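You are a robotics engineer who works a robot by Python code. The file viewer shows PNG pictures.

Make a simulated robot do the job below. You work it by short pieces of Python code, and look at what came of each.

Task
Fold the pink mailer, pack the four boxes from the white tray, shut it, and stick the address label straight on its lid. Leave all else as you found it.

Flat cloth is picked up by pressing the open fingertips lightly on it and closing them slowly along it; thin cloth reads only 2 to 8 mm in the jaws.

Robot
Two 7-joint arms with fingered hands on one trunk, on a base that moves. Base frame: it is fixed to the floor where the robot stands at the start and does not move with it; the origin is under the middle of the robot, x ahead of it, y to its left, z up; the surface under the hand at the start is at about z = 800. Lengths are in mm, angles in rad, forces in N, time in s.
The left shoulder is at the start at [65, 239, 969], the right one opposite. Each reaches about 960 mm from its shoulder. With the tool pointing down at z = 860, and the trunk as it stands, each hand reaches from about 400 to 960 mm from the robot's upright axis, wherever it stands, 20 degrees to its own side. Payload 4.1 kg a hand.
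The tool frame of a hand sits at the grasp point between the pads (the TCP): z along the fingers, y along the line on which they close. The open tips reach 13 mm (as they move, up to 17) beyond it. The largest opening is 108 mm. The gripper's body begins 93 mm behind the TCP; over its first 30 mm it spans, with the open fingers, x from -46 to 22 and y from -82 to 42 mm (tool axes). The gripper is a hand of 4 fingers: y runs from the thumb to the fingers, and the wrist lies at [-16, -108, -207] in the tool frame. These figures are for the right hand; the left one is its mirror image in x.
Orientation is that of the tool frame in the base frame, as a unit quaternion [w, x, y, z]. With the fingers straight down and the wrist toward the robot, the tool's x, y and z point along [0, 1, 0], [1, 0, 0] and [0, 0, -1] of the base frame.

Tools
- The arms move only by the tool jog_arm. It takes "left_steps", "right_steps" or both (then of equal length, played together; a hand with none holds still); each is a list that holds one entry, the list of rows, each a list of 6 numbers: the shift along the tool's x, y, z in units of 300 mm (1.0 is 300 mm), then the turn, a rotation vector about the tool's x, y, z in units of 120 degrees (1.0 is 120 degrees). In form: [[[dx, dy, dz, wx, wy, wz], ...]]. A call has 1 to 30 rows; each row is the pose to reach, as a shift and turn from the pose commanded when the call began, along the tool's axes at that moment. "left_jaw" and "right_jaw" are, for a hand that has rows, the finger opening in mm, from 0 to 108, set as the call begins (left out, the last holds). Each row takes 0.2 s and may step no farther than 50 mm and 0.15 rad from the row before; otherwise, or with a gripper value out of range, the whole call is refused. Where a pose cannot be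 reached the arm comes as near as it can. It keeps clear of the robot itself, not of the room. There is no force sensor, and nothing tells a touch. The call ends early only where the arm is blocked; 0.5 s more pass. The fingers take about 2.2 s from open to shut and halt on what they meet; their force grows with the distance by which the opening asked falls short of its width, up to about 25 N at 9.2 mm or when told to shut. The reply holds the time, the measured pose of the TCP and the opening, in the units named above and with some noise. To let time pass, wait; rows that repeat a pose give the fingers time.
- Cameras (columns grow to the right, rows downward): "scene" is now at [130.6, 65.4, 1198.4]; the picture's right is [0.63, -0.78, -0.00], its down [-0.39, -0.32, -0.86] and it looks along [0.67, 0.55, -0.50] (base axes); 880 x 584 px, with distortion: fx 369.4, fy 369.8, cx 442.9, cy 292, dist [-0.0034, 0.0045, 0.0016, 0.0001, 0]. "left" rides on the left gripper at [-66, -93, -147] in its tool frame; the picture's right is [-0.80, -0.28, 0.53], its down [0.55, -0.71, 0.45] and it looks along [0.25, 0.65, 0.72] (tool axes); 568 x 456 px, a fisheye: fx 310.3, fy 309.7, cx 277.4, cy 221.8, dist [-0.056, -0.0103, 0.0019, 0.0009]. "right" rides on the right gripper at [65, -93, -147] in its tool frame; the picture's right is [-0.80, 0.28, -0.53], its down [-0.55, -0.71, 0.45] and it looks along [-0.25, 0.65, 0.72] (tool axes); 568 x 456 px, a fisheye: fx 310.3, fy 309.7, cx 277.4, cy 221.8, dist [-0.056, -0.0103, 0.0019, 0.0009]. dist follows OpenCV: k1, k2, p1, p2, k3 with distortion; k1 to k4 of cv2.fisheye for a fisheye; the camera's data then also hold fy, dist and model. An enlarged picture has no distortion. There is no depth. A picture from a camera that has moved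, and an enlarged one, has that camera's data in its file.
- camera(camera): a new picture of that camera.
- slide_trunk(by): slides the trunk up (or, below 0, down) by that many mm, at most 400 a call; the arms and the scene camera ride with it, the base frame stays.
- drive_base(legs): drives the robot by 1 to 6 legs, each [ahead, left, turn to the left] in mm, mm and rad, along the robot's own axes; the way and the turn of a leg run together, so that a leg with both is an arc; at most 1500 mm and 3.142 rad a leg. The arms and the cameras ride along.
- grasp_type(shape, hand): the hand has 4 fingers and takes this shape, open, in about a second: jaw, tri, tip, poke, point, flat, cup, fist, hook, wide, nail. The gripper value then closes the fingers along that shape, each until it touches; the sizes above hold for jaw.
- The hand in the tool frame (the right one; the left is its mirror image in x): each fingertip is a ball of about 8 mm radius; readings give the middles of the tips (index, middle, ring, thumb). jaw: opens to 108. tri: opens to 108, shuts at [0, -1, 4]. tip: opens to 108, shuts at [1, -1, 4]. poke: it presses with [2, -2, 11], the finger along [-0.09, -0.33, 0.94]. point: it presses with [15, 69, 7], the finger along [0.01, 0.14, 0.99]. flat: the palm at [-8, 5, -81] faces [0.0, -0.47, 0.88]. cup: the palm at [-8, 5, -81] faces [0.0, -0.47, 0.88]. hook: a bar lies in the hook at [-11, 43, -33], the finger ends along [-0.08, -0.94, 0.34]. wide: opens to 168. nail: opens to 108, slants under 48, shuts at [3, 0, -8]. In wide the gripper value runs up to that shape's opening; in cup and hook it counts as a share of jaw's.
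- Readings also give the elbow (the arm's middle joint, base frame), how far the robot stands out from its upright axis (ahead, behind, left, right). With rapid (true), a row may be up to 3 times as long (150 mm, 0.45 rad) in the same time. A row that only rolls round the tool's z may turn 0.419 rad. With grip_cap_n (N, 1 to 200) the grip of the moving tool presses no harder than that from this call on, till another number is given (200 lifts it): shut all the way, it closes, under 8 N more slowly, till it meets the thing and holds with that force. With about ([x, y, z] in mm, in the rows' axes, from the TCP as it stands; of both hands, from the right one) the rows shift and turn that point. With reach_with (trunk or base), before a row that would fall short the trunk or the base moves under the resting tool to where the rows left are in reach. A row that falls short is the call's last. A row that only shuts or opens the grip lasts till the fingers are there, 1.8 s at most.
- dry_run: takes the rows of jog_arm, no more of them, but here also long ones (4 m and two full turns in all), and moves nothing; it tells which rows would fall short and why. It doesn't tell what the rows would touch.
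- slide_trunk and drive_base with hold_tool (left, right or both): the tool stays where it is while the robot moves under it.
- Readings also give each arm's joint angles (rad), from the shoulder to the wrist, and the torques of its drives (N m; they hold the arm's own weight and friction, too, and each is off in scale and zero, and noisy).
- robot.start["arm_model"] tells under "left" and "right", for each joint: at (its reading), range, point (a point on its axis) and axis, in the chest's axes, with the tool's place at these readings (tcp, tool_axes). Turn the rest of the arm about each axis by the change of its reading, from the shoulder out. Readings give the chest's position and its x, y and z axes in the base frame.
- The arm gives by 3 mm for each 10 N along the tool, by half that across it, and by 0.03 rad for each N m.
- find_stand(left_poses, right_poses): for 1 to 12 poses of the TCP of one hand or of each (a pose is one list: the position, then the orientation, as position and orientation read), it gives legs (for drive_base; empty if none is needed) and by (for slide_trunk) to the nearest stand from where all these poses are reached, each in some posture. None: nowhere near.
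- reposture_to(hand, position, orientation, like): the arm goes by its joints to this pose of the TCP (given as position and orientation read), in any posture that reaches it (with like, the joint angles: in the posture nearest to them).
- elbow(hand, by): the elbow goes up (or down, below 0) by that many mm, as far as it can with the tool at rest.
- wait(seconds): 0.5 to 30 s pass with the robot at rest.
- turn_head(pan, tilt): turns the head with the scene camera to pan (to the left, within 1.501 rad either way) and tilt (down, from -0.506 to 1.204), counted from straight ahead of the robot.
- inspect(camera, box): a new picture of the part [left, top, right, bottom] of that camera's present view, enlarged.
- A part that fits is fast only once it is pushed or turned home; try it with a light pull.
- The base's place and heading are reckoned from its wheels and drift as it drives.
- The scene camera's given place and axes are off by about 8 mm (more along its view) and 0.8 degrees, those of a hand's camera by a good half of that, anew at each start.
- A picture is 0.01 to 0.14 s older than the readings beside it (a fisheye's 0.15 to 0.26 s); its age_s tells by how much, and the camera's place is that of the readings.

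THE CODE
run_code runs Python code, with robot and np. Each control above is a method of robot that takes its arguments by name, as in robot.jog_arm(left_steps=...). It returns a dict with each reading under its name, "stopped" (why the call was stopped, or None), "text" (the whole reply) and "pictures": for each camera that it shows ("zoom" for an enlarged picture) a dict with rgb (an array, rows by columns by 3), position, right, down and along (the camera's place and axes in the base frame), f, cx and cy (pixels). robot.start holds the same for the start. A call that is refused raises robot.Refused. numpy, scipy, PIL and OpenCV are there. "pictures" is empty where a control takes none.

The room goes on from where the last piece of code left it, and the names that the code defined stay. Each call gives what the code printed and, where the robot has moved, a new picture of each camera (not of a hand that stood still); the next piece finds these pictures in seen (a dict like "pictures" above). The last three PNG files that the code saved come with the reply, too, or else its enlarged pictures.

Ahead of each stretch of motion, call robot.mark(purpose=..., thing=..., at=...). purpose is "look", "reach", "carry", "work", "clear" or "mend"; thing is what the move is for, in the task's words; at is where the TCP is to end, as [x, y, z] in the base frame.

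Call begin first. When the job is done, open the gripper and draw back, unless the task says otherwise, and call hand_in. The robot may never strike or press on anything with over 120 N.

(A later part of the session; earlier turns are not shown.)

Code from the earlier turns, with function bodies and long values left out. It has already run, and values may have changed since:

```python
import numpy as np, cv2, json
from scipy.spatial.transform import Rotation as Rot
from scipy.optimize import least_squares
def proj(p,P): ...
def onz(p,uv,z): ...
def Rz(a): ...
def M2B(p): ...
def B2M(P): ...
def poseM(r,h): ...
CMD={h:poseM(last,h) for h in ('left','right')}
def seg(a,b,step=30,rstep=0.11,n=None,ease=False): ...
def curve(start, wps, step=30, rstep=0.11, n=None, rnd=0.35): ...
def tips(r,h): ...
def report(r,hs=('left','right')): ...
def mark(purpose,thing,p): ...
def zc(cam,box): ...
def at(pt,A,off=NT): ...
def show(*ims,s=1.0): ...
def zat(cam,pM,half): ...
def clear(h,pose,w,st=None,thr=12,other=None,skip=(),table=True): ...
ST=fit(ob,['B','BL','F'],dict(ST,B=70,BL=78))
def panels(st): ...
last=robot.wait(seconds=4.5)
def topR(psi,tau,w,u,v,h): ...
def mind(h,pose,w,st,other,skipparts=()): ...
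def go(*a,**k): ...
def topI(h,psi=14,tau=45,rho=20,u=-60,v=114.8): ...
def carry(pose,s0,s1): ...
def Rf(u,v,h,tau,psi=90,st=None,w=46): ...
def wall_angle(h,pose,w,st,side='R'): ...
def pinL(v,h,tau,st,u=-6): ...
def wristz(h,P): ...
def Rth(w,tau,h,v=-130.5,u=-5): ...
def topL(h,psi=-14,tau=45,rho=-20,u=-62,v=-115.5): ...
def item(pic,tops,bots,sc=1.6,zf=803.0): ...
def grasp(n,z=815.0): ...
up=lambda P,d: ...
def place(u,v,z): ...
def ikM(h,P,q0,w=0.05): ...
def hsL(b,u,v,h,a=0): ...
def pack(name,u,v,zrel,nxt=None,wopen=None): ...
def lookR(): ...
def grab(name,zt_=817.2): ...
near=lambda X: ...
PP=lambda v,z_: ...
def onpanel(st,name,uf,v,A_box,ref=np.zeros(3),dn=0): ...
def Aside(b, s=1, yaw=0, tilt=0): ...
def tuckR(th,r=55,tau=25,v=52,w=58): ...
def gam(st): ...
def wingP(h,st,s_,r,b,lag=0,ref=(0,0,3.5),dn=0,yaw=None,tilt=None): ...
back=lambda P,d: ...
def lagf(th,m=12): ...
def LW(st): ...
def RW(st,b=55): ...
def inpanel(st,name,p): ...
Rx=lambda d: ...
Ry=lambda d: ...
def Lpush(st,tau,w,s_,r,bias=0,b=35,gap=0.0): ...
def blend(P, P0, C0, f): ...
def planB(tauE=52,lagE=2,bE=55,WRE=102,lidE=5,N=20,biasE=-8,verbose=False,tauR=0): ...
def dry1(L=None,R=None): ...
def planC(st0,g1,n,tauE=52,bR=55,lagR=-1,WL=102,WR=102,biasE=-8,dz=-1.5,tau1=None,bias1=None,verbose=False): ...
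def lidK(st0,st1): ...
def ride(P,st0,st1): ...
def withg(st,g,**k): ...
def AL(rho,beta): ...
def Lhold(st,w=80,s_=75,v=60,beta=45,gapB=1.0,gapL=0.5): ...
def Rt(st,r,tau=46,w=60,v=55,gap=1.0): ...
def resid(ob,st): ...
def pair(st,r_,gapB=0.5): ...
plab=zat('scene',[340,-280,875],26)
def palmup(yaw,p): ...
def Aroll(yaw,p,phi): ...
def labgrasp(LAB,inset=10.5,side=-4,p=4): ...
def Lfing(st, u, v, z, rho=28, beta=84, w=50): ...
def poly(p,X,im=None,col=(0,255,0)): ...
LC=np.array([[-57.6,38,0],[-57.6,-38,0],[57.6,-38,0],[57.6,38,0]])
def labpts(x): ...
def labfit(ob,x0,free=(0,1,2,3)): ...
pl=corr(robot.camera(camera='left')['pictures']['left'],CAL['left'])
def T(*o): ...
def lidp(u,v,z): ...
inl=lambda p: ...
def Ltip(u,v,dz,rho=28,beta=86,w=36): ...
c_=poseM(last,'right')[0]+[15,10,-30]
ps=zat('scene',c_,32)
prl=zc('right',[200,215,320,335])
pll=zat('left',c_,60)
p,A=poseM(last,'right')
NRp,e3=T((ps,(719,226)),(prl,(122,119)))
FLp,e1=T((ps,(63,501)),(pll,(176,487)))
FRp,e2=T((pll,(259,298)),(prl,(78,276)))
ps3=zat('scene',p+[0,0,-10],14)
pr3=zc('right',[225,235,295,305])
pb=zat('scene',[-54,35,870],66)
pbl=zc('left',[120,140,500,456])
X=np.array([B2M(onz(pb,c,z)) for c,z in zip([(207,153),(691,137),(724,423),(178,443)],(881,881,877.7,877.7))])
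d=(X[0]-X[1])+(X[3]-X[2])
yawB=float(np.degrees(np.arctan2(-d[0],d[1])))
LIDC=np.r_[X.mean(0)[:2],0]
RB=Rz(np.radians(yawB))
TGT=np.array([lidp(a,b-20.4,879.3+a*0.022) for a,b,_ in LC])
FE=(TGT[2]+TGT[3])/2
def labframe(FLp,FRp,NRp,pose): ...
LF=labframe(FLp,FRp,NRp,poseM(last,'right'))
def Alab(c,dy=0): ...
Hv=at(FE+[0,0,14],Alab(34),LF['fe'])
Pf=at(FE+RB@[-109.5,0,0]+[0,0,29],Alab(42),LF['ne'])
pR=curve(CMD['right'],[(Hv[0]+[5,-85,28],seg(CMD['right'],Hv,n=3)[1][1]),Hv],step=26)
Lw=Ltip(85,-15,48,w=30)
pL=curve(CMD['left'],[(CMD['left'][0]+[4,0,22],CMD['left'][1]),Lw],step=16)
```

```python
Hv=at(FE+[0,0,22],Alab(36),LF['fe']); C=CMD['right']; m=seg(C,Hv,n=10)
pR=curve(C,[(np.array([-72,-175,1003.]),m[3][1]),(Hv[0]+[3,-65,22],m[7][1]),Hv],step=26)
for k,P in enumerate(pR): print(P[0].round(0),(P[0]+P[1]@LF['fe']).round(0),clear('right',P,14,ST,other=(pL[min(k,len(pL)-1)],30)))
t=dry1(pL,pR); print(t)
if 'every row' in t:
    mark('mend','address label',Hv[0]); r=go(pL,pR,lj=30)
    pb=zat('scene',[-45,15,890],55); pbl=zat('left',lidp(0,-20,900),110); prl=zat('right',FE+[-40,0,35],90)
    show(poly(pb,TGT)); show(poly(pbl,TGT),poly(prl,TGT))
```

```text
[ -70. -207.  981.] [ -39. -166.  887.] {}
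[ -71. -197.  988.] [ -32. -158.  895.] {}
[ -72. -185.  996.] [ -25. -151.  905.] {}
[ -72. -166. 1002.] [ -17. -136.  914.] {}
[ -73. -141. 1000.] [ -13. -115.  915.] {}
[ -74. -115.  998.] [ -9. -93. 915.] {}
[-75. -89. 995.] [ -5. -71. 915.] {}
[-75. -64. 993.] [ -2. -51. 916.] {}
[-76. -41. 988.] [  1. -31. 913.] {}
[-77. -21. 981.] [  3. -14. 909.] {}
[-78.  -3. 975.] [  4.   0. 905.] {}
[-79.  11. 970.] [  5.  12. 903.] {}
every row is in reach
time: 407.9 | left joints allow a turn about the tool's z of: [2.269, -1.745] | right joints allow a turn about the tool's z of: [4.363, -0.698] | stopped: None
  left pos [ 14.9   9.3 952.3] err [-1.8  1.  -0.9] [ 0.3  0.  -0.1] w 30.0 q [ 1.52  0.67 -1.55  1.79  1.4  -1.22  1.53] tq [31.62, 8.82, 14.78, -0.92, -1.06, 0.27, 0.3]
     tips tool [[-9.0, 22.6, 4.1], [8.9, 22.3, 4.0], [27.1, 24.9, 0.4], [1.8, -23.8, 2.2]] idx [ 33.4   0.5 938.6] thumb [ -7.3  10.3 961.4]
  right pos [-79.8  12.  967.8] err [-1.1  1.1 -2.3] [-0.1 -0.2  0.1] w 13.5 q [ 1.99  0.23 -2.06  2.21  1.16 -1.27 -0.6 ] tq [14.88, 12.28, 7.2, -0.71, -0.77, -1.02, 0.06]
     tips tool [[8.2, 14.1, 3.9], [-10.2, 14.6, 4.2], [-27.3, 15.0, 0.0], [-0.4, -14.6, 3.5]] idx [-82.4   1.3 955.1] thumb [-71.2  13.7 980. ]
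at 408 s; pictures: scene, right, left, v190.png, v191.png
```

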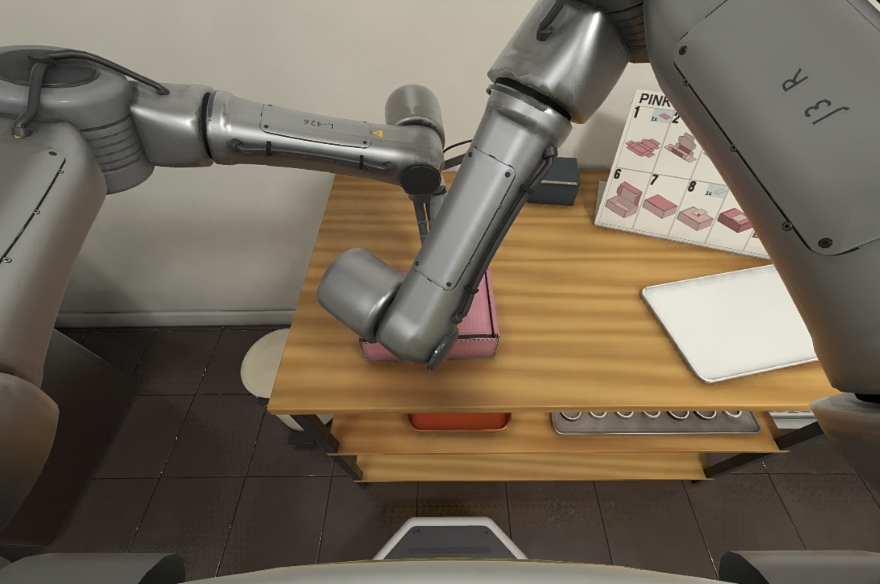

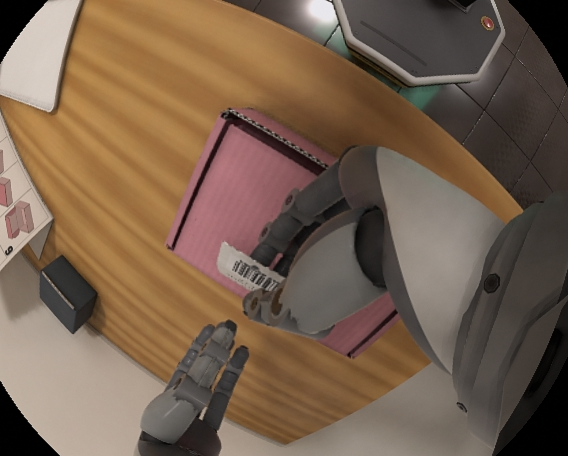

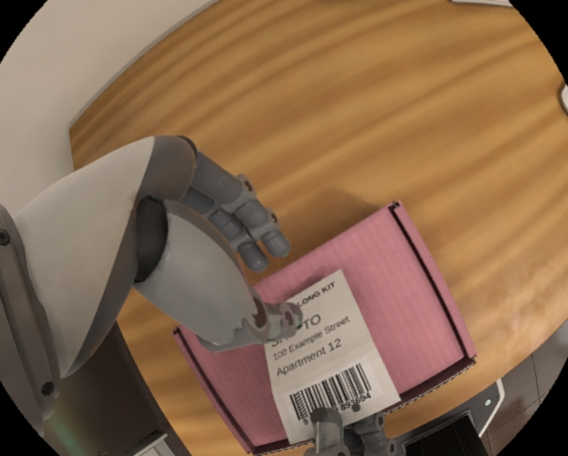

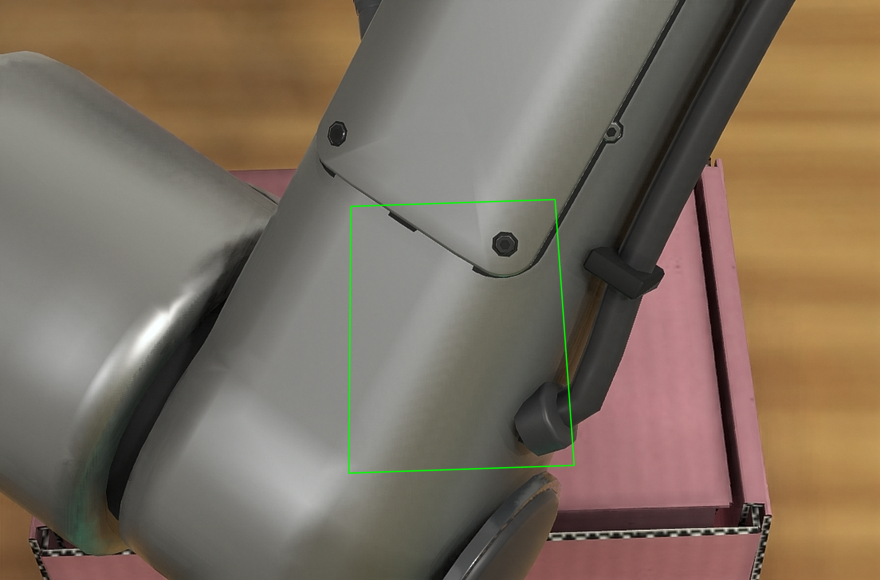

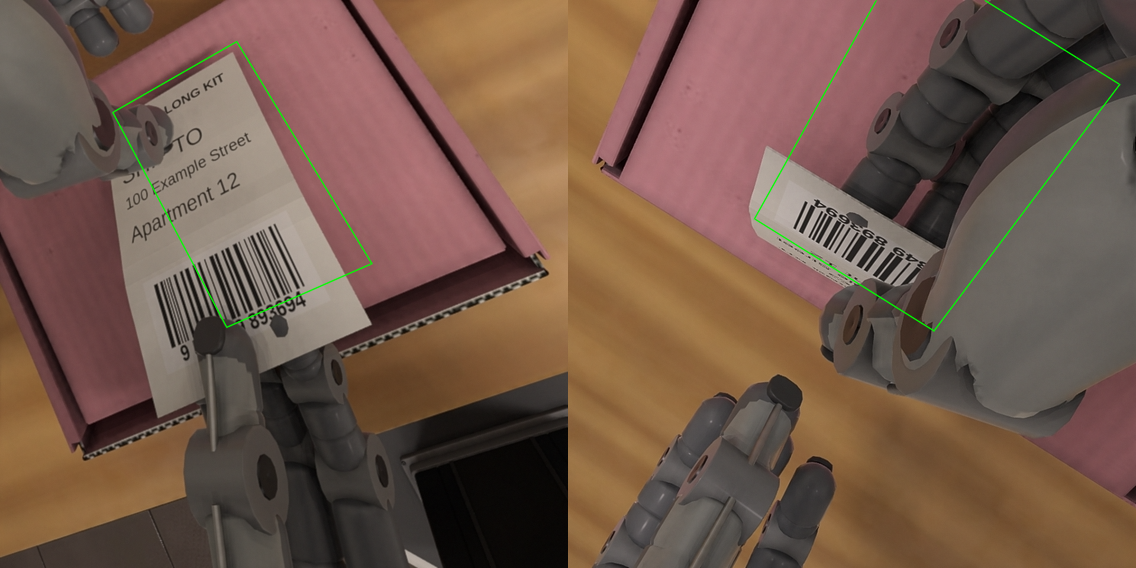

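```python
pl2=zc('left',[240,255,430,450]); pr2=zc('right',[205,228,295,318])
show(cv2.resize(pl2['rgb'],None,fx=1.6,fy=1.6),cv2.resize(pr2['rgb'],None,fx=1.6,fy=1.6)); show(plab['rgb'][100:500,240:700],s=2)
```

```text
at 408 s; pictures: v192.png, v193.png
```

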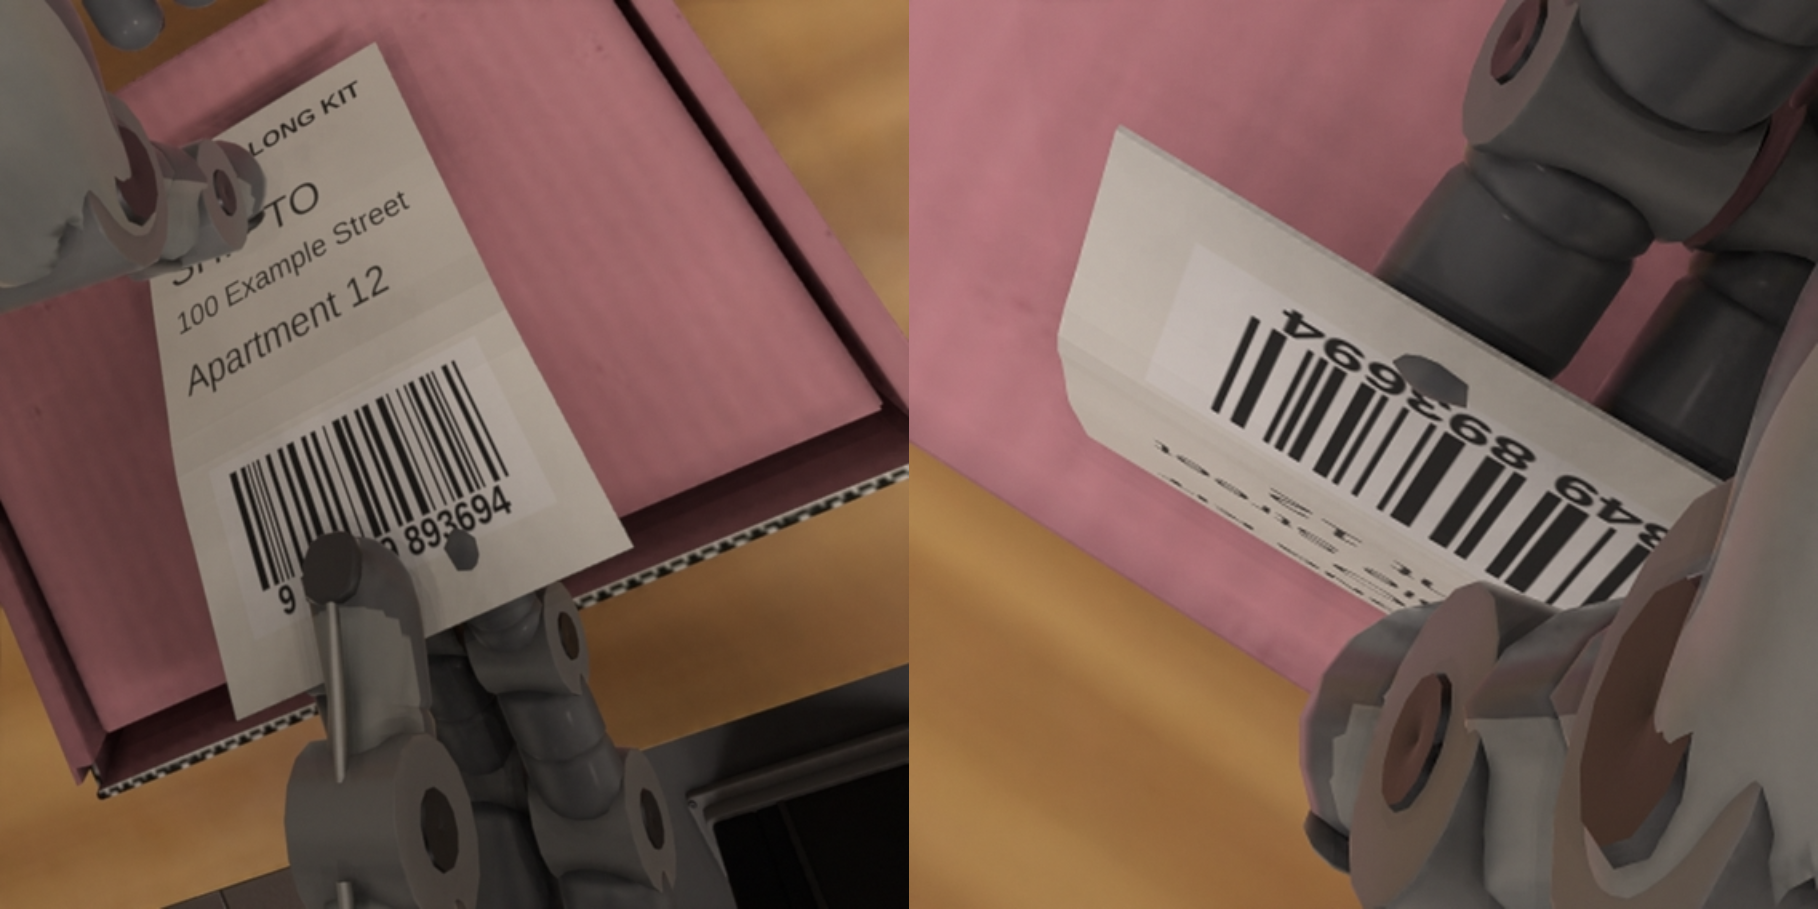

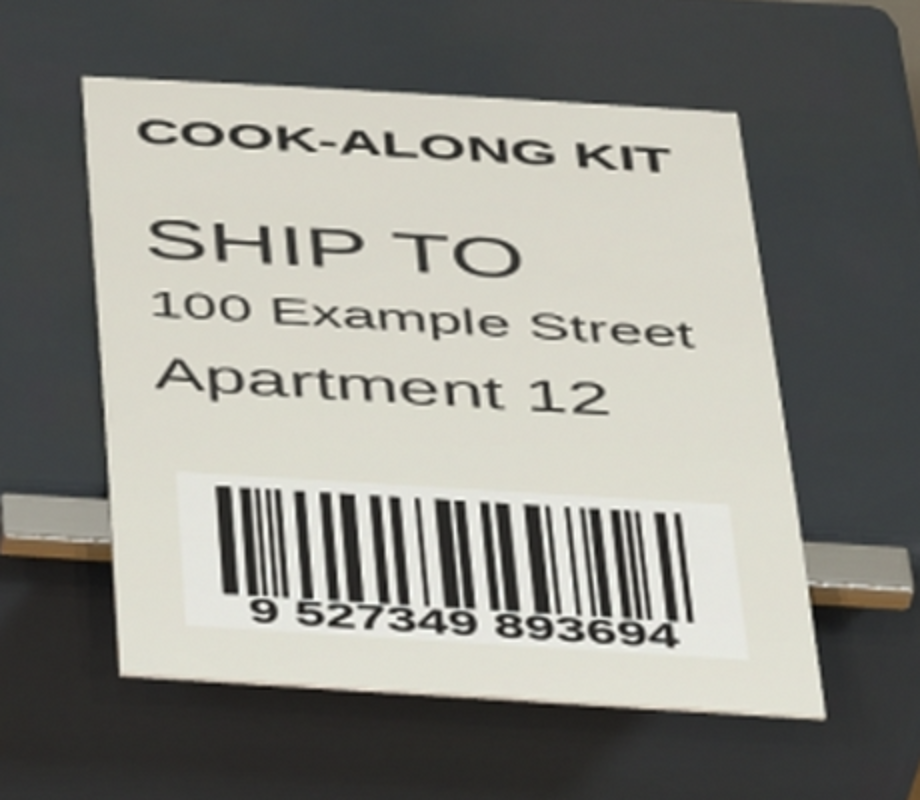

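```python
Hl=cv2.getPerspectiveTransform(np.float32([[120,676],[826,719],[738,113],[81,77]]),np.float32(LC[:,:2]))
ft=dict(NL=(120,676),NR=(826,719),FR=(738,113),FL=(81,77),bTL=(215,486),bTR=(681,515),bBL=(223,593),bBR=(694,622),T=(670,148),t=(695,347),one=(153,316),A=(155,388),two=(610,415),L=(386,157),O=(494,258))
FT={k:cv2.perspectiveTransform(np.float32([[v]]),Hl)[0,0].astype(float) for k,v in ft.items()}
def lab3(x,uv):
    # x: near-edge centre, yaw,pitch,roll, bend1,bend2
    R_=Rot.from_euler('ZYX',x[3:6],degrees=True).as_matrix(); p=np.array(x[:3],float); d=uv[0]+57.6
    for b in (x[6],x[7]):
        if d<=38.4: break
        p=p+R_@[38.4,0,0]; R_=R_@Ry(b); d-=38.4
    return p+R_@[d,uv[1],0]
def fit3(ob,x0):
    def f(x):
        o=[]
        for p,k,uv in ob:
            W=M2B(lab3(x,FT[k])); o+=list((proj(p,W)[0]-uv)*((W-p['position'])@p['along'])/p['f'])
        return np.array(o)
    s=least_squares(f,x0); print(s.x.round(1),'rms',np.sqrt(np.mean(s.fun**2)).round(2))
    print({k:inl(lab3(s.x,FT[k])).tolist() for k in ('NL','NR','FR','FL')}); return s.x
sc=lambda u,v,o=0:((u-o+0.5)/1.6-0.5,(v+0.5)/1.6-0.5)
obL=[(pl2,k,sc(*v)) for k,v in dict(NL=(236,719),NR=(633,547),FR=(375,43),bTL=(229,474),bTR=(455,361),bBL=(262,591),bBR=(508,474),T=(358,80),t=(410,207),one=(179,335),A=(189,396),two=(389,287),L=(254,157),O=(303,198)).items()]
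obR=[(pr2,k,sc(*v,909)) for k,v in dict(NR=(1118,127),bTR=(1211,410),bBR=(1253,316),t=(1152,441)).items()]
x0=[-85,8,965,1.5,25,0,15,5]
x3=fit3(obL,x0); x3b=fit3(obL+obR,x0)
for k,uv in (('FR',sc(881,407)),('FL',sc(106,731))): print(k,inl(B2M(onz(pl2,uv,877.7))))
print('BR',inl(B2M(onz(pl,(389,209),881))))
```

```text
[-87.   12.6 964.1   2.5  30.8  -0.8  12.7   3.2] rms 0.5
{'NL': [-35.3, 20.4, 963.6], 'NR': [-33.4, -55.6, 964.6], 'FR': [53.8, -54.4, 890.6], 'FL': [51.9, 21.6, 889.6]}
[-87.1  13.2 963.9   2.3  30.2  -2.4  13.3   4. ] rms 0.59
{'NL': [-35.8, 20.9, 962.6], 'NR': [-33.1, -55.0, 965.3], 'FR': [53.8, -54.5, 891.2], 'FL': [51.1, 21.4, 888.5]}
FR [ -73.  -110.2  877.7]
FL [-72.6 109.6 877.7]
BR [ 109.4 -107.9  881. ]
at 408 s; pictures: none, as the robot has not moved
```

```python
p,A=poseM(last,'right'); C=CMD['right']; eR=p-C[0]
ne=(np.array(x3[:3])+x3b[:3])/2; ne_t=A.T@(ne-p)
FEc=FE+RB@[2,-0.3,0]   # in the left camera's measure
dY=Rz(np.radians(-1.0))
def Rlay(chord,h,dp,dr):
    Aq=RB@Ry(dp)@Rx(dr)@RB.T@dY@C[1]
    q=FEc+RB@[-np.sqrt(chord**2-h**2),0,h]; P=at(q,Aq,ne_t); return (P[0]-eR,P[1])
pR=[(C[0]+RB@[4,-2,-1],dY@C[1]),(C[0]+RB@[6.8,-3,-5],dY@C[1])]+[Rlay(*a) for a in ((114.3,73.5,0,0),(114.3,66,1,0.5),(114.3,57,2.5,1.5),(114.2,48,4,3),(113.6,40,5,4),(112.8,36,6,5),(112.0,34,6,5))]
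pL=curve(CMD['left'],[Ltip(45,-19,36,w=30),Ltip(33,-19,6,w=30)],step=16,n=9); pL+=[Ltip(32,-19,0,w=30),Ltip(32,-19,-4,w=30),Ltip(32,-19,-7,w=30),Ltip(32,-19,-7,w=30)]
for k,P in enumerate(pL):
    Q=pR[min(k,len(pR)-1)]; print(P[0].round(0),Q[0].round(1),clear('right',(Q[0]+eR,Q[1]),14,ST,other=(P,30)))
t=dry1(pL,pR); print(t)
if 'every row' in t:
    mark('mend','address label',pR[-1][0]); r=go(pL,pR)
    pbl=zat('left',lidp(0,-20,880),120); prl=zat('right',FE+[-50,0,5],110)
    show(poly(pbl,TGT),poly(prl,TGT),s=1.5); print([inl(x) for x in tips(r,'left')])
```

```text
[ 11.   8. 951.] [-74.7   9.  969.1] {}
[  4.   7. 949.] [-71.9   8.1 965.1] {}
[ -4.   6. 946.] [-72.2   7.5 960.2] {'HAND': 'thumbtip-thumbtip 25'}
[-13.   4. 943.] [-77.9   7.3 952.5] {'HAND': 'thumbtip-thumbtip 21'}
[-22.   3. 939.] [-83.5   7.1 943.3] {'HAND': 'thumbtip-thumbtip 18'}
[-27.   3. 931.] [-88.    6.9 934.1] {'HAND': 'thumbtip-thumbtip 17'}
[-30.   3. 923.] [-90.6   6.8 925.9] {'F': 'middle 10', 'lid': 'ring 11', 'HAND': 'thumbtip-thumbtip 16'}
[-33.   3. 916.] [-91.2   6.7 921.8] {'F': 'middle 7', 'lid': 'ring 8', 'tuck': 'middle 9', 'HAND': 'thumbtip-thumbtip 14'}
[-35.   3. 910.] [-91.    6.7 919.8] {'F': 'middle 5', 'lid': 'ring 6', 'tuck': 'middle 8', 'HAND': 'thumbtip-thumbtip 11'}
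[-36.   3. 904.] [-91.    6.7 919.8] {'F': 'middle 5', 'lid': 'ring 6', 'tuck': 'middle 8', 'HAND': 'thumbtip-thumbtip 10'}
[-36.   3. 900.] [-91.    6.7 919.8] {'F': 'middle 5', 'lid': 'ring 6', 'tuck': 'middle 8', 'HAND': 'thumbtip-thumb 11'}
[-36.   3. 897.] [-91.    6.7 919.8] {'F': 'middle 5', 'lid': 'ring 6', 'tuck': 'middle 8', 'HAND': 'thumbtip-thumb 10'}
[-36.   3. 897.] [-91.    6.7 919.8] {'F': 'middle 5', 'lid': 'ring 6', 'tuck': 'middle 8', 'HAND': 'thumbtip-thumb 10'}
every row is in reach
time: 411.0 | left joints allow a turn about the tool's z of: [2.793, -2.094] | right joints allow a turn about the tool's z of: [4.189, -0.873] | stopped: None
  left pos [-36.4   4.5 899.9] err [-0.3  1.7  2.9] [ 0.1 -0.8 -0. ] w 29.7 q [ 1.44  0.66 -1.62  1.93  1.24 -1.19  1.7 ] tq [21.88, 6.61, 6.88, 0.93, 0.0, -0.2, 0.19]
     tips tool [[-8.2, 19.7, 4.4], [10.0, 19.9, 3.1], [26.8, 24.1, 0.0], [1.8, -23.8, 2.2]] idx [-20.5  -3.5 887.5] thumb [-58.7   5.6 908.7]
  right pos [-92.    8.7 918.1] err [-1.   2.  -1.7] [-0.2 -0.2 -0.1] w 12.4 q [ 1.89  0.25 -2.09  2.19  1.09 -1.18 -0.57] tq [15.39, 11.67, 6.36, -0.25, -0.52, -0.92, 0.03]
     tips tool [[9.2, 13.7, 5.0], [-9.3, 14.6, 5.3], [-27.3, 15.0, 0.0], [-0.4, -14.6, 3.5]] idx [-95.3  -2.  905. ] thumb [-82.2   9.2 929.4]
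[array([ 31.7, -35.5, 887.5]), array([ 32. , -17.3, 887.4]), array([ 36.6,  -0.3, 887.3]), array([ -6.2, -25.4, 908.7])]
at 411 s; pictures: scene, right, left, v194.png
```

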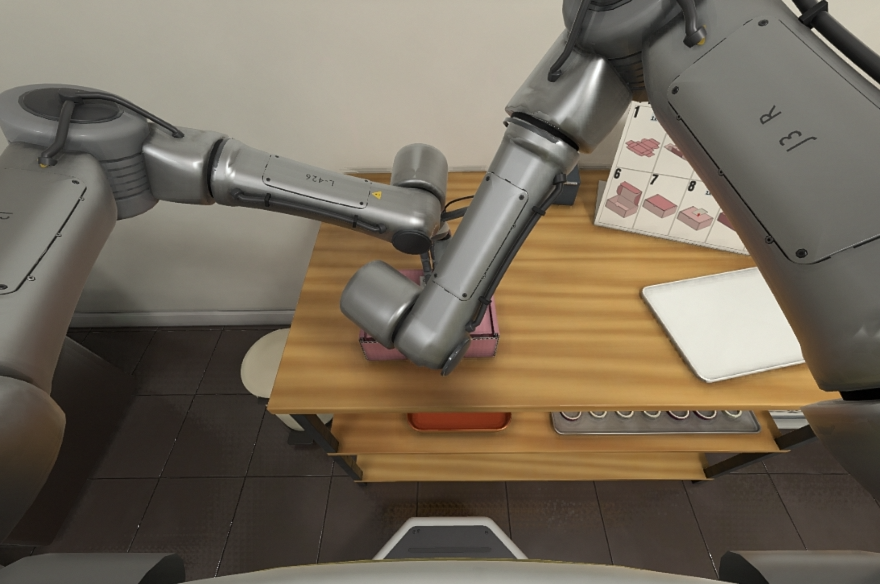

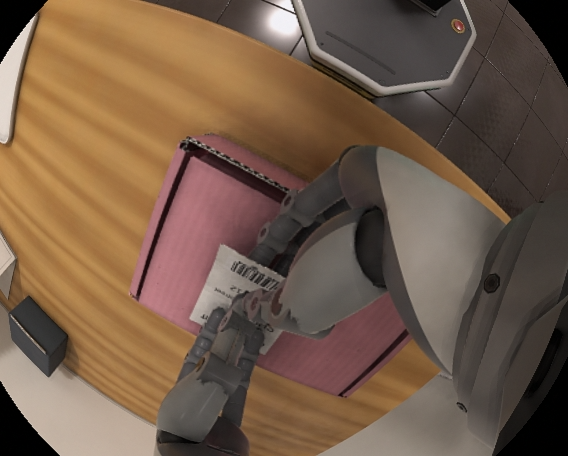

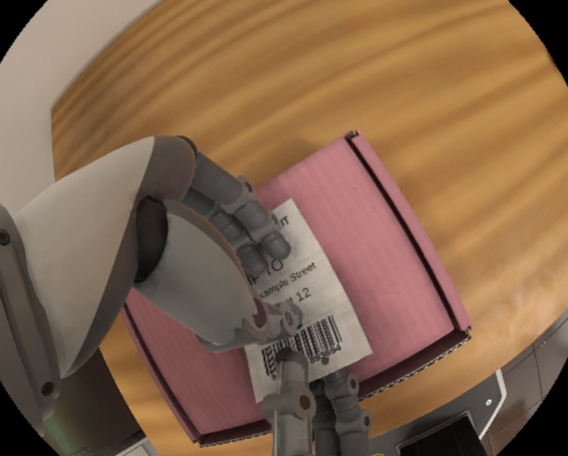

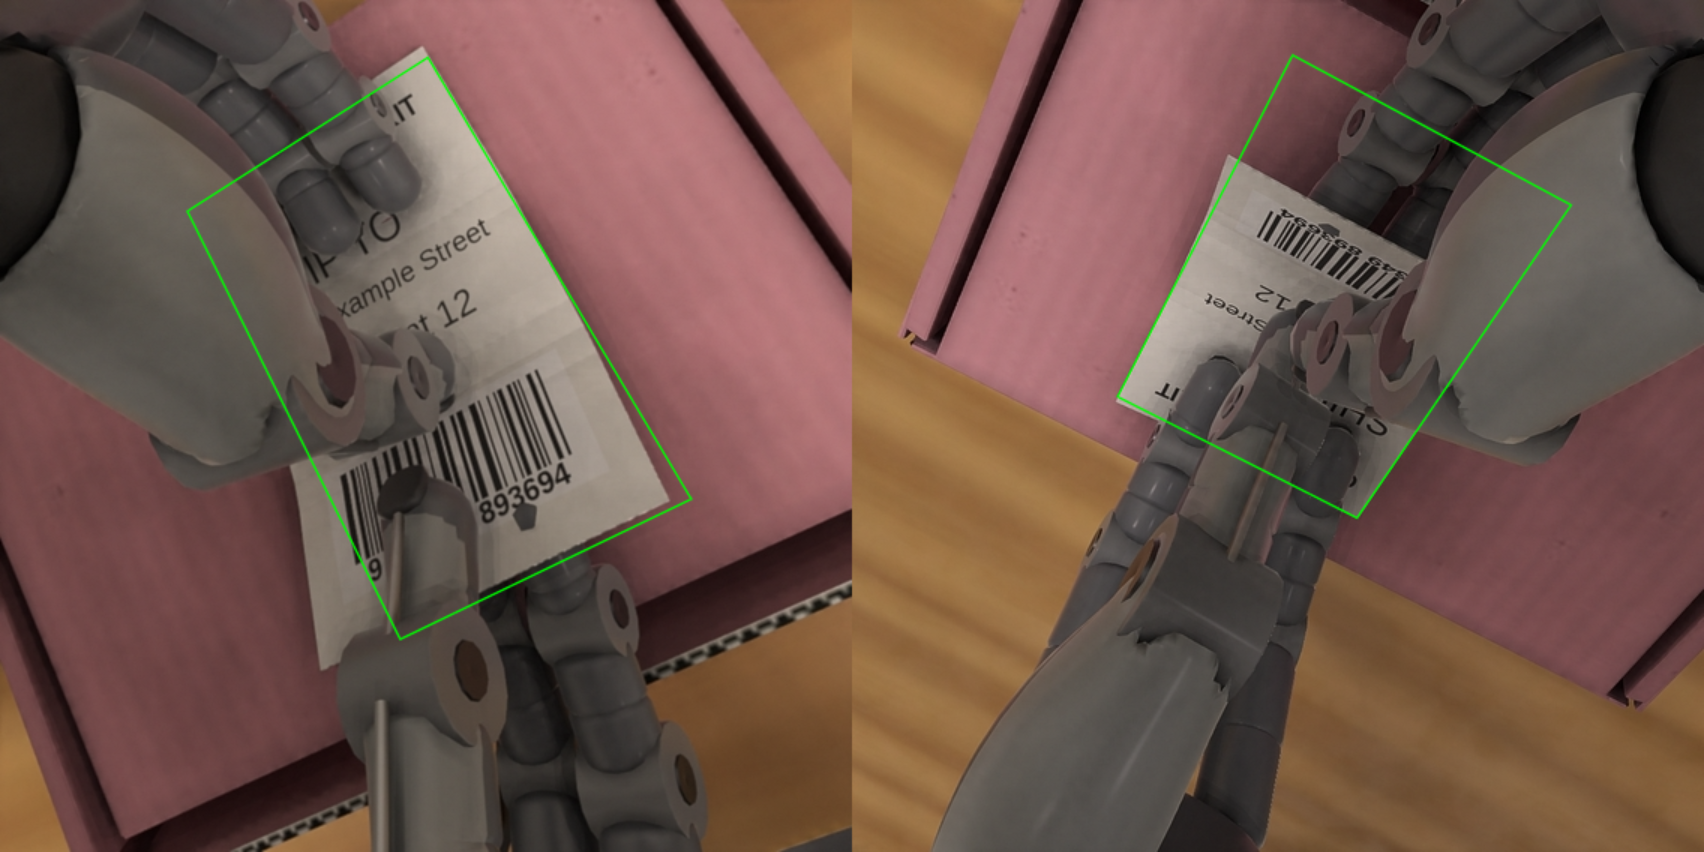

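```python
C=CMD['right']; tp=np.array([0,8,4.]); c0=C[0]+C[1]@tp
pR=[at(c0+RB@[-d,0,-dz],RB@Ry(dp)@RB.T@C[1],tp) for d,dz,dp in ((2,0.5,2),(5,1.5,4.5),(9,2.5,7),(13,3,9),(18,3,10),(23,3,10))]
for Q in pR: print(Q[0].round(1),clear('right',(Q[0]+eR,Q[1]),14,ST,other=(CMD['left'],30)))
t=dry1(R=pR); print(t)
if 'every row' in t:
    mark('clear','address label',pR[-1][0]); r=go(R=pR); report(r,['left'])
    pbl=zat('left',lidp(0,-20,880),120); prl=zat('right',FE+[-50,0,5],110)
    show(poly(pbl,TGT),poly(prl,TGT),s=1.5)
```

```text
[-92.7   6.7 919.3] {'F': 'middle 6', 'lid': 'ring 6', 'tuck': 'middle 7', 'HAND': 'thumbtip-thumb 12'}
[-95.3   6.6 918.2] {'F': 'ring 7', 'lid': 'ring 6', 'tuck': 'ring 7', 'HAND': 'thumbtip-thumb 14'}
[-98.9   6.5 917.2] {'F': 'middle 8', 'lid': 'ring 7', 'tuck': 'ring 7', 'HAND': 'thumbtip-thumbtip 17'}
[-102.6    6.4  916.6] {'F': 'middle 7', 'lid': 'ring 9', 'tuck': 'ring 9', 'HAND': 'thumbtip-thumbtip 20'}
[-107.4    6.3  916.6] {'F': 'ring 7', 'lid': 'ringtip 10', 'tuck': 'ringtip 10', 'HAND': 'thumbtip-thumbtip 25'}
[-112.4    6.1  916.6] {'F': 'ring 7', 'lid': 'ringtip 11', 'tuck': 'ringtip 11'}
every row is in reach
time: 412.7 | right joints allow a turn about the tool's z of: [4.189, -1.047] | stopped: None
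  right pos [-112.8    6.3  917.1] err [-0.4  0.1  0.5] [-0.3 -0.4 -0.1] w 13.9 q [ 1.9   0.29 -2.03  2.2   1.27 -1.09 -0.72] tq [15.94, 11.37, 7.69, -0.01, -0.73, -0.69, 0.07]
     tips tool [[8.0, 13.6, 4.5], [-9.8, 14.7, 4.2], [-27.3, 15.0, 0.0], [-0.4, -14.6, 3.5]] idx [-118.5   -3.2  905. ] thumb [-101.2    6.8  926.6]
time: 412.7 | right joints allow a turn about the tool's z of: [4.189, -1.047] | stopped: None
  left pos [-36.6   3.5 901.6] err [-0.4  0.6  4.6] [ 0.4 -0.8 -0.1] w 29.9 q [ 1.44  0.66 -1.62  1.93  1.24 -1.19  1.7 ] tq [21.28, 7.43, 6.61, -1.79, -0.44, -0.04, 0.3]
     tips tool [[-9.6, 21.3, 4.0], [9.8, 20.4, 3.3], [26.8, 23.6, 2.0], [1.8, -23.8, 2.2]] idx [-18.9  -5.9 888.8] thumb [-58.8   4.5 910.4]
at 413 s; pictures: scene, right, v195.png
```

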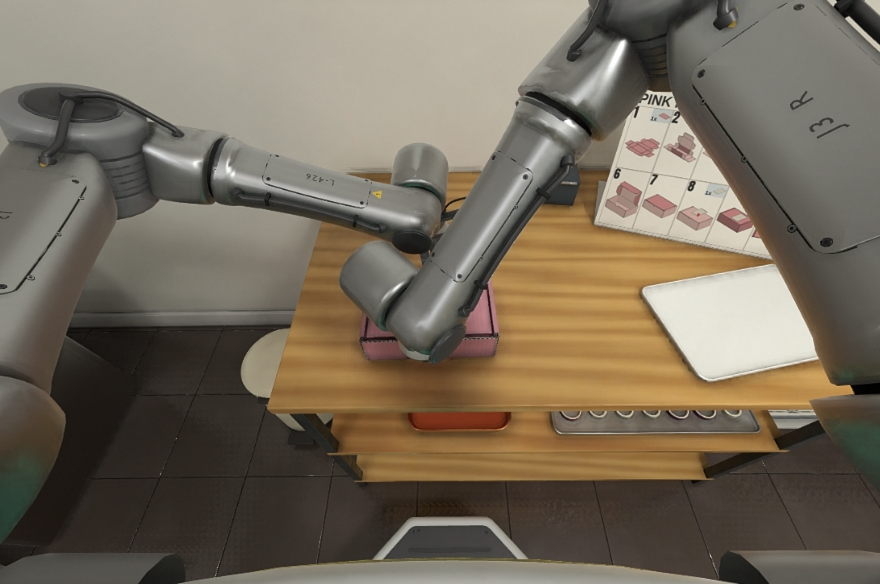

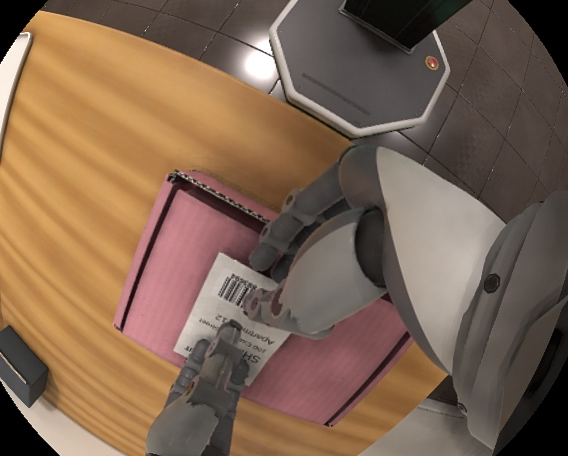

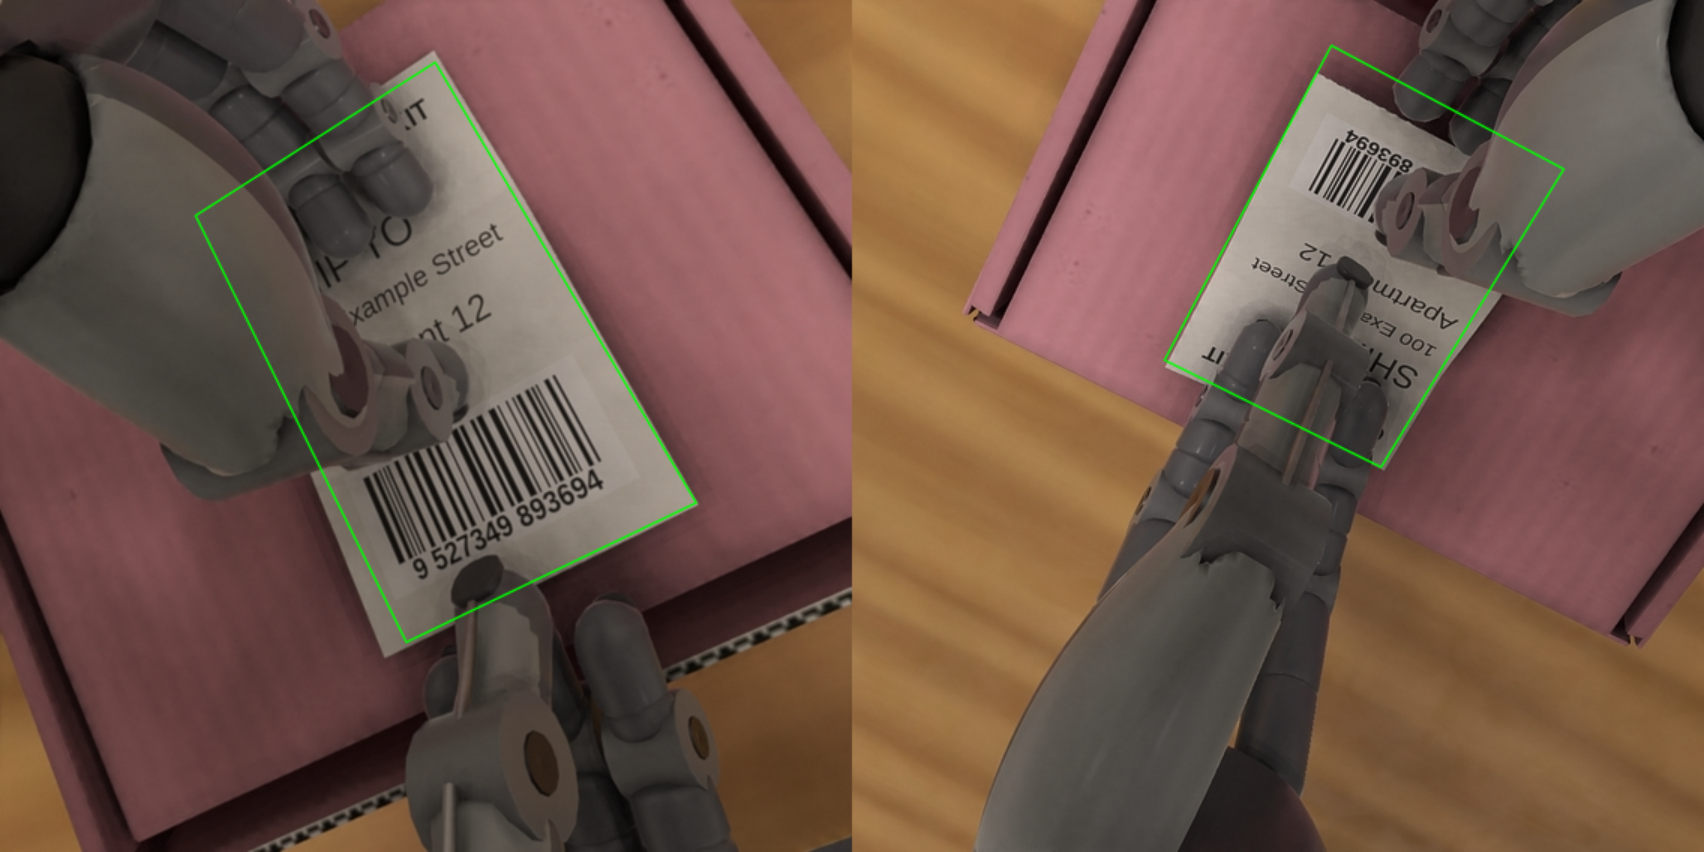

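```python
C=CMD['right']; Rrest=(np.array([-70,-235,985.]),palmup(28,48)); m=seg(C,Rrest,n=10)
pR=curve(C,[(C[0]+[-12,-8,26],m[0][1]),(np.array([-108,-90,962.]),m[4][1]),Rrest],step=36)
LT=lambda u,dz: Ltip(u,-20.5,dz,w=30,beta=84,rho=24)
hop1=[Ltip(32,-19,0,w=30),Ltip(27,-19.5,9,w=30,beta=85,rho=27),LT(14,15),LT(3,13),LT(0,5),LT(0,-2),LT(0,-7),LT(0,-7)]
hop2=[LT(0,0),LT(-6,10),LT(-21,17),LT(-35,15),LT(-39,6),LT(-39,-2),LT(-39,-8),LT(-39,-8)]
pL=[CMD['left']]*2+hop1+hop2
for k,P in enumerate(pL):
    Q=pR[min(k,len(pR)-1)]; print(P[0].round(0),Q[0].round(0),clear('right',Q,14,ST,other=(P,30)))
t=dry1(pL,pR); print(t)
if 'every row' in t:
    mark('work','press the address label onto the lid',pL[-1][0]); r=go(pL,pR)
    pb=zat('scene',[-54,20,880],60); pbl=zat('left',lidp(0,-20,880),120)
    show(pb['rgb'],poly(pb,TGT)); show(pbl['rgb'],poly(pbl,TGT)); print([inl(x) for x in tips(r,'left')])
```

```text
[-36.   3. 897.] [-120.    1.  933.] {}
[-36.   3. 897.] [-122.  -18.  946.] {}
[-36.   3. 904.] [-116.  -45.  952.] {}
[-41.   2. 913.] [-111.  -75.  958.] {}
[-55.   1. 918.] [-104. -106.  964.] {}
[-66.   1. 915.] [ -96. -136.  969.] {}
[-69.   1. 907.] [ -88. -166.  974.] {}
[-69.   1. 900.] [ -81. -193.  978.] {}
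[-69.   1. 895.] [ -75. -217.  982.] {}
[-69.   1. 895.] [ -70. -235.  985.] {}
[-69.   1. 902.] [ -70. -235.  985.] {}
[-75.   0. 912.] [ -70. -235.  985.] {}
[-90.   0. 919.] [ -70. -235.  985.] {}
[-104.   -0.  917.] [ -70. -235.  985.] {}
[-108.   -0.  907.] [ -70. -235.  985.] {}
[-108.   -0.  899.] [ -70. -235.  985.] {}
[-108.   -0.  893.] [ -70. -235.  985.] {}
[-108.   -0.  893.] [ -70. -235.  985.] {}
every row is in reach
time: 417.6 | left joints allow a turn about the tool's z of: [1.047, -2.269] | right joints allow a turn about the tool's z of: [3.316, -0.524] | stopped: None
  left pos [-106.2    0.   897.7] err [1.8 0.4 4.2] [ 0.4 -0.9  0. ] w 29.2 q [ 1.39  0.7  -1.65  2.19  1.   -1.25  1.98] tq [19.38, 5.55, 5.11, 0.57, 0.22, -0.01, 0.21]
     tips tool [[-7.9, 21.0, 3.7], [9.8, 20.4, 3.3], [27.1, 23.8, -0.1], [0.8, -23.5, 2.9]] idx [-87.8  -7.7 886.8] thumb [-129.    -0.1  904.2]
  right pos [ -70.  -233.3  986.5] err [-0.   1.7  1.5] [ 0.1 -0.4 -0.2] w 13.9 q [ 1.92  1.23 -2.2   2.43  1.38 -0.84 -2.12] tq [14.72, 1.59, 7.9, -0.66, -0.71, 0.1, -0.04]
     tips tool [[8.0, 13.6, 4.5], [-9.8, 14.7, 4.2], [-27.3, 15.0, 0.0], [-0.4, -14.6, 3.5]] idx [ -72.5 -243.7  974. ] thumb [ -58.6 -226.8  993.8]
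[array([-35.7, -37.9, 886.8]), array([-36.8, -20.2, 885.8]), array([-33.1,  -2.7, 886. ]), array([-76.7, -29.3, 904.2])]
at 418 s; pictures: scene, right, left, v196.png, v197.png
```

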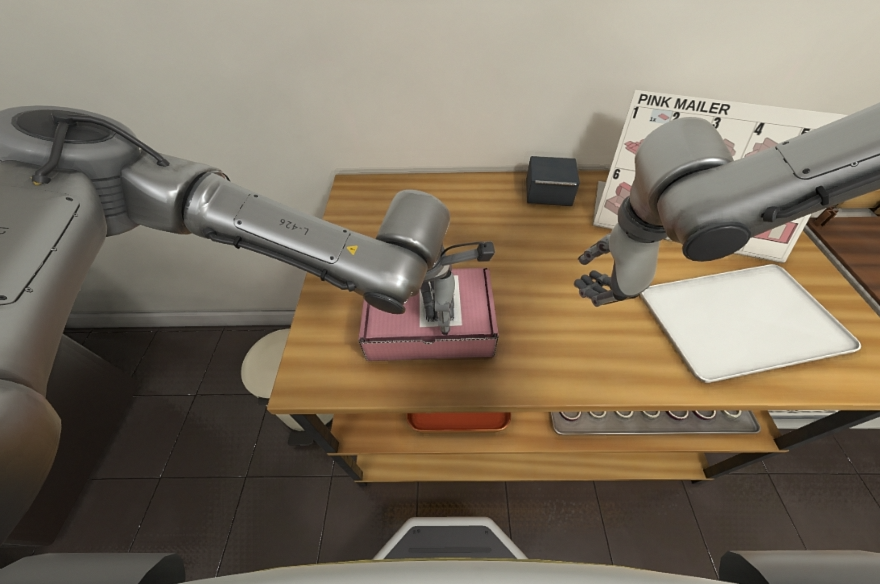

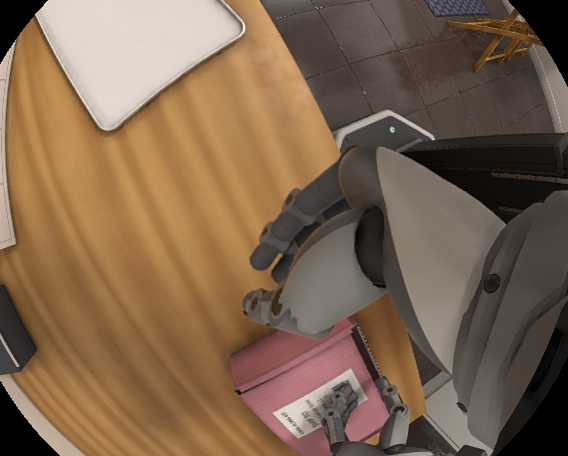

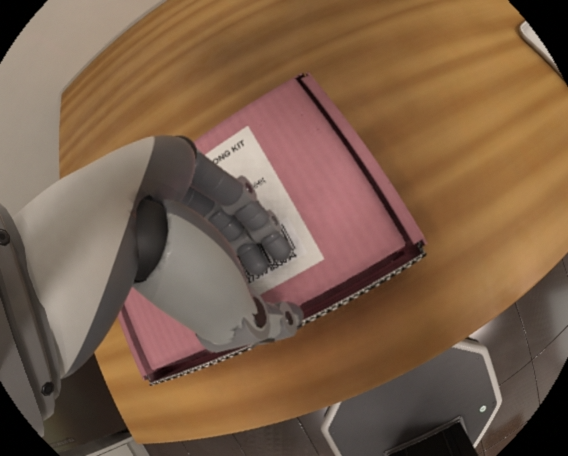

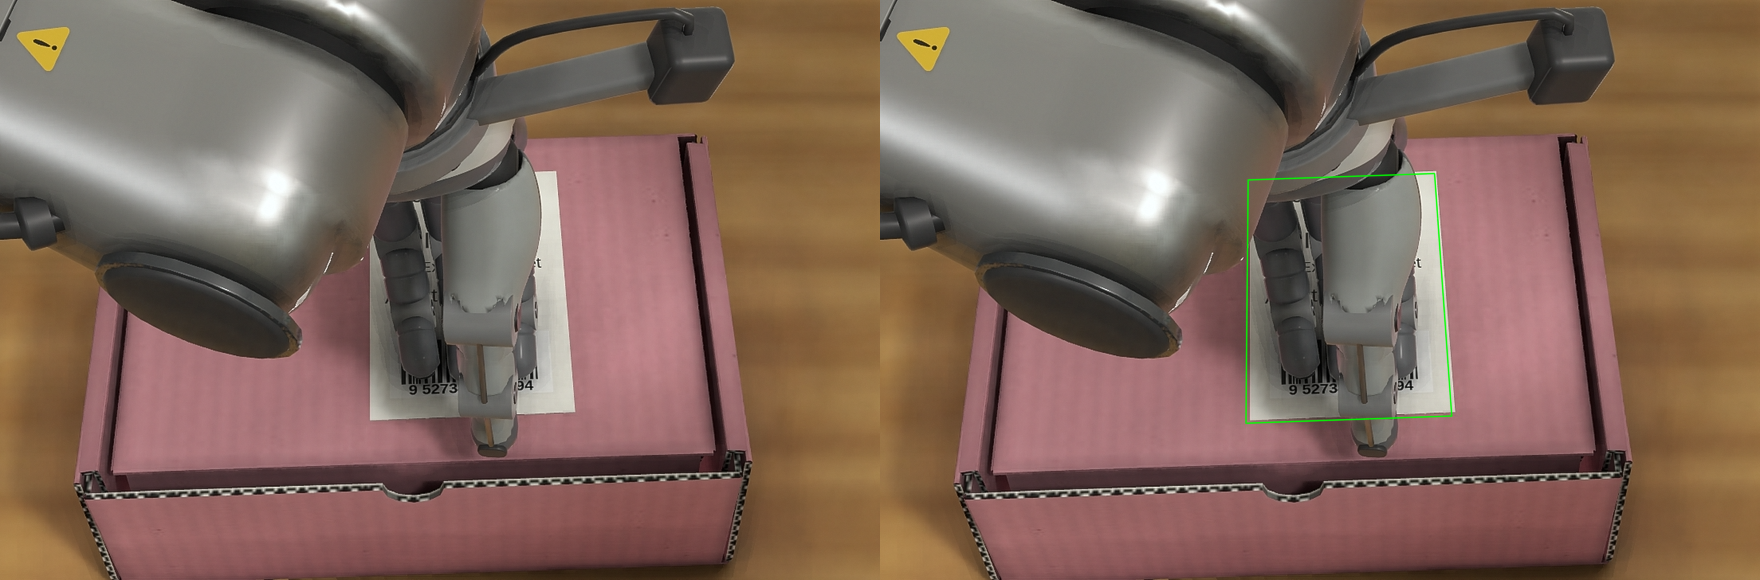

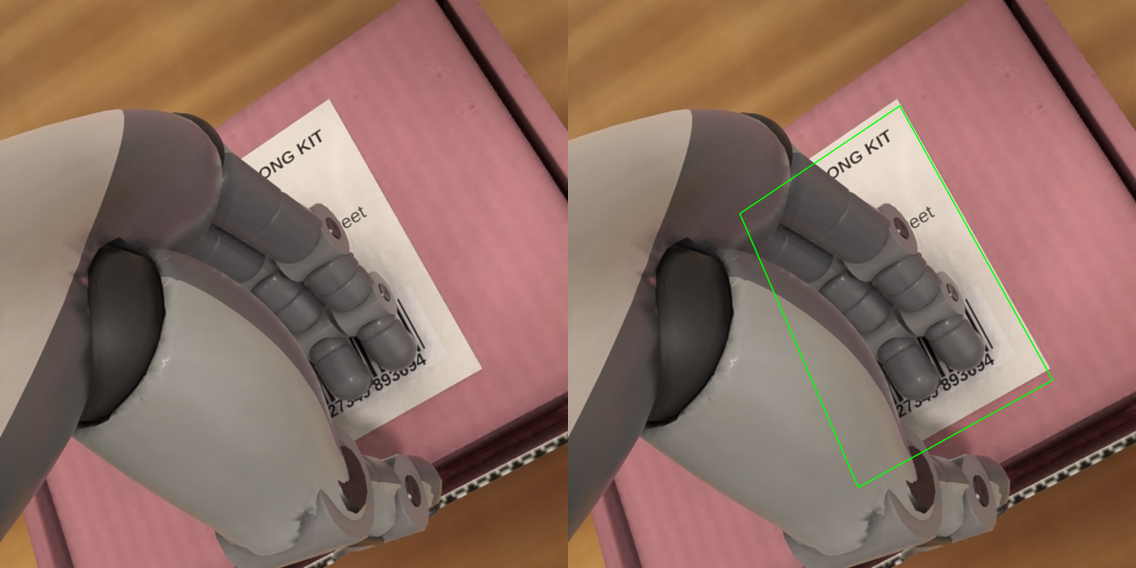

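```python
C=CMD['left']; Lq=(np.array([-80,150,975.]),RB@AL(14,70))
pL=curve(C,[(C[0]+[0,4,34],C[1]),Lq],step=30)
for P in pL: print(P[0].round(0),clear('left',P,60,ST))
t=dry1(L=pL); print(t)
if 'every row' in t:
    mark('clear','address label',Lq[0]); r=go(L=pL,lj=70)
    pb=zat('scene',[-54,20,870],66); pb2=zat('scene',lidp(0,-20,880),28); pbl=zat('left',lidp(0,-20,880),75); prl=zat('right',lidp(0,-20,880),60)
    show(pb['rgb'],pb2['rgb']); show(pbl['rgb'],prl['rgb'],s=1.5)
```

```text
[-108.    2.  911.] {'lid': 'middletip 4'}
[-106.   11.  930.] {}
[-102.   36.  938.] {}
[-97.  62. 946.] {}
[-92.  88. 955.] {}
[-87. 113. 963.] {}
[-83. 134. 970.] {}
[-80. 150. 975.] {}
every row is in reach
time: 419.7 | left joints allow a turn about the tool's z of: [0.873, -1.571] | stopped: None
  left pos [-81.1 151.2 974.2] err [-1.1  1.2 -0.8] [ 0.2  0.1 -0. ] w 69.6 q [ 1.28  1.28 -1.57  2.42  0.84 -0.95  1.85] tq [21.29, 8.49, 13.81, 0.85, -1.19, 0.45, 0.23]
     tips tool [[-8.2, 42.3, 4.4], [10.9, 42.9, 4.8], [26.9, 42.3, 0.1], [5.0, -42.7, 3.6]] idx [-40.2 143.1 962.6] thumb [-123.8  153.6  979.7]
at 420 s; pictures: scene, left, v198.png, v199.png
```

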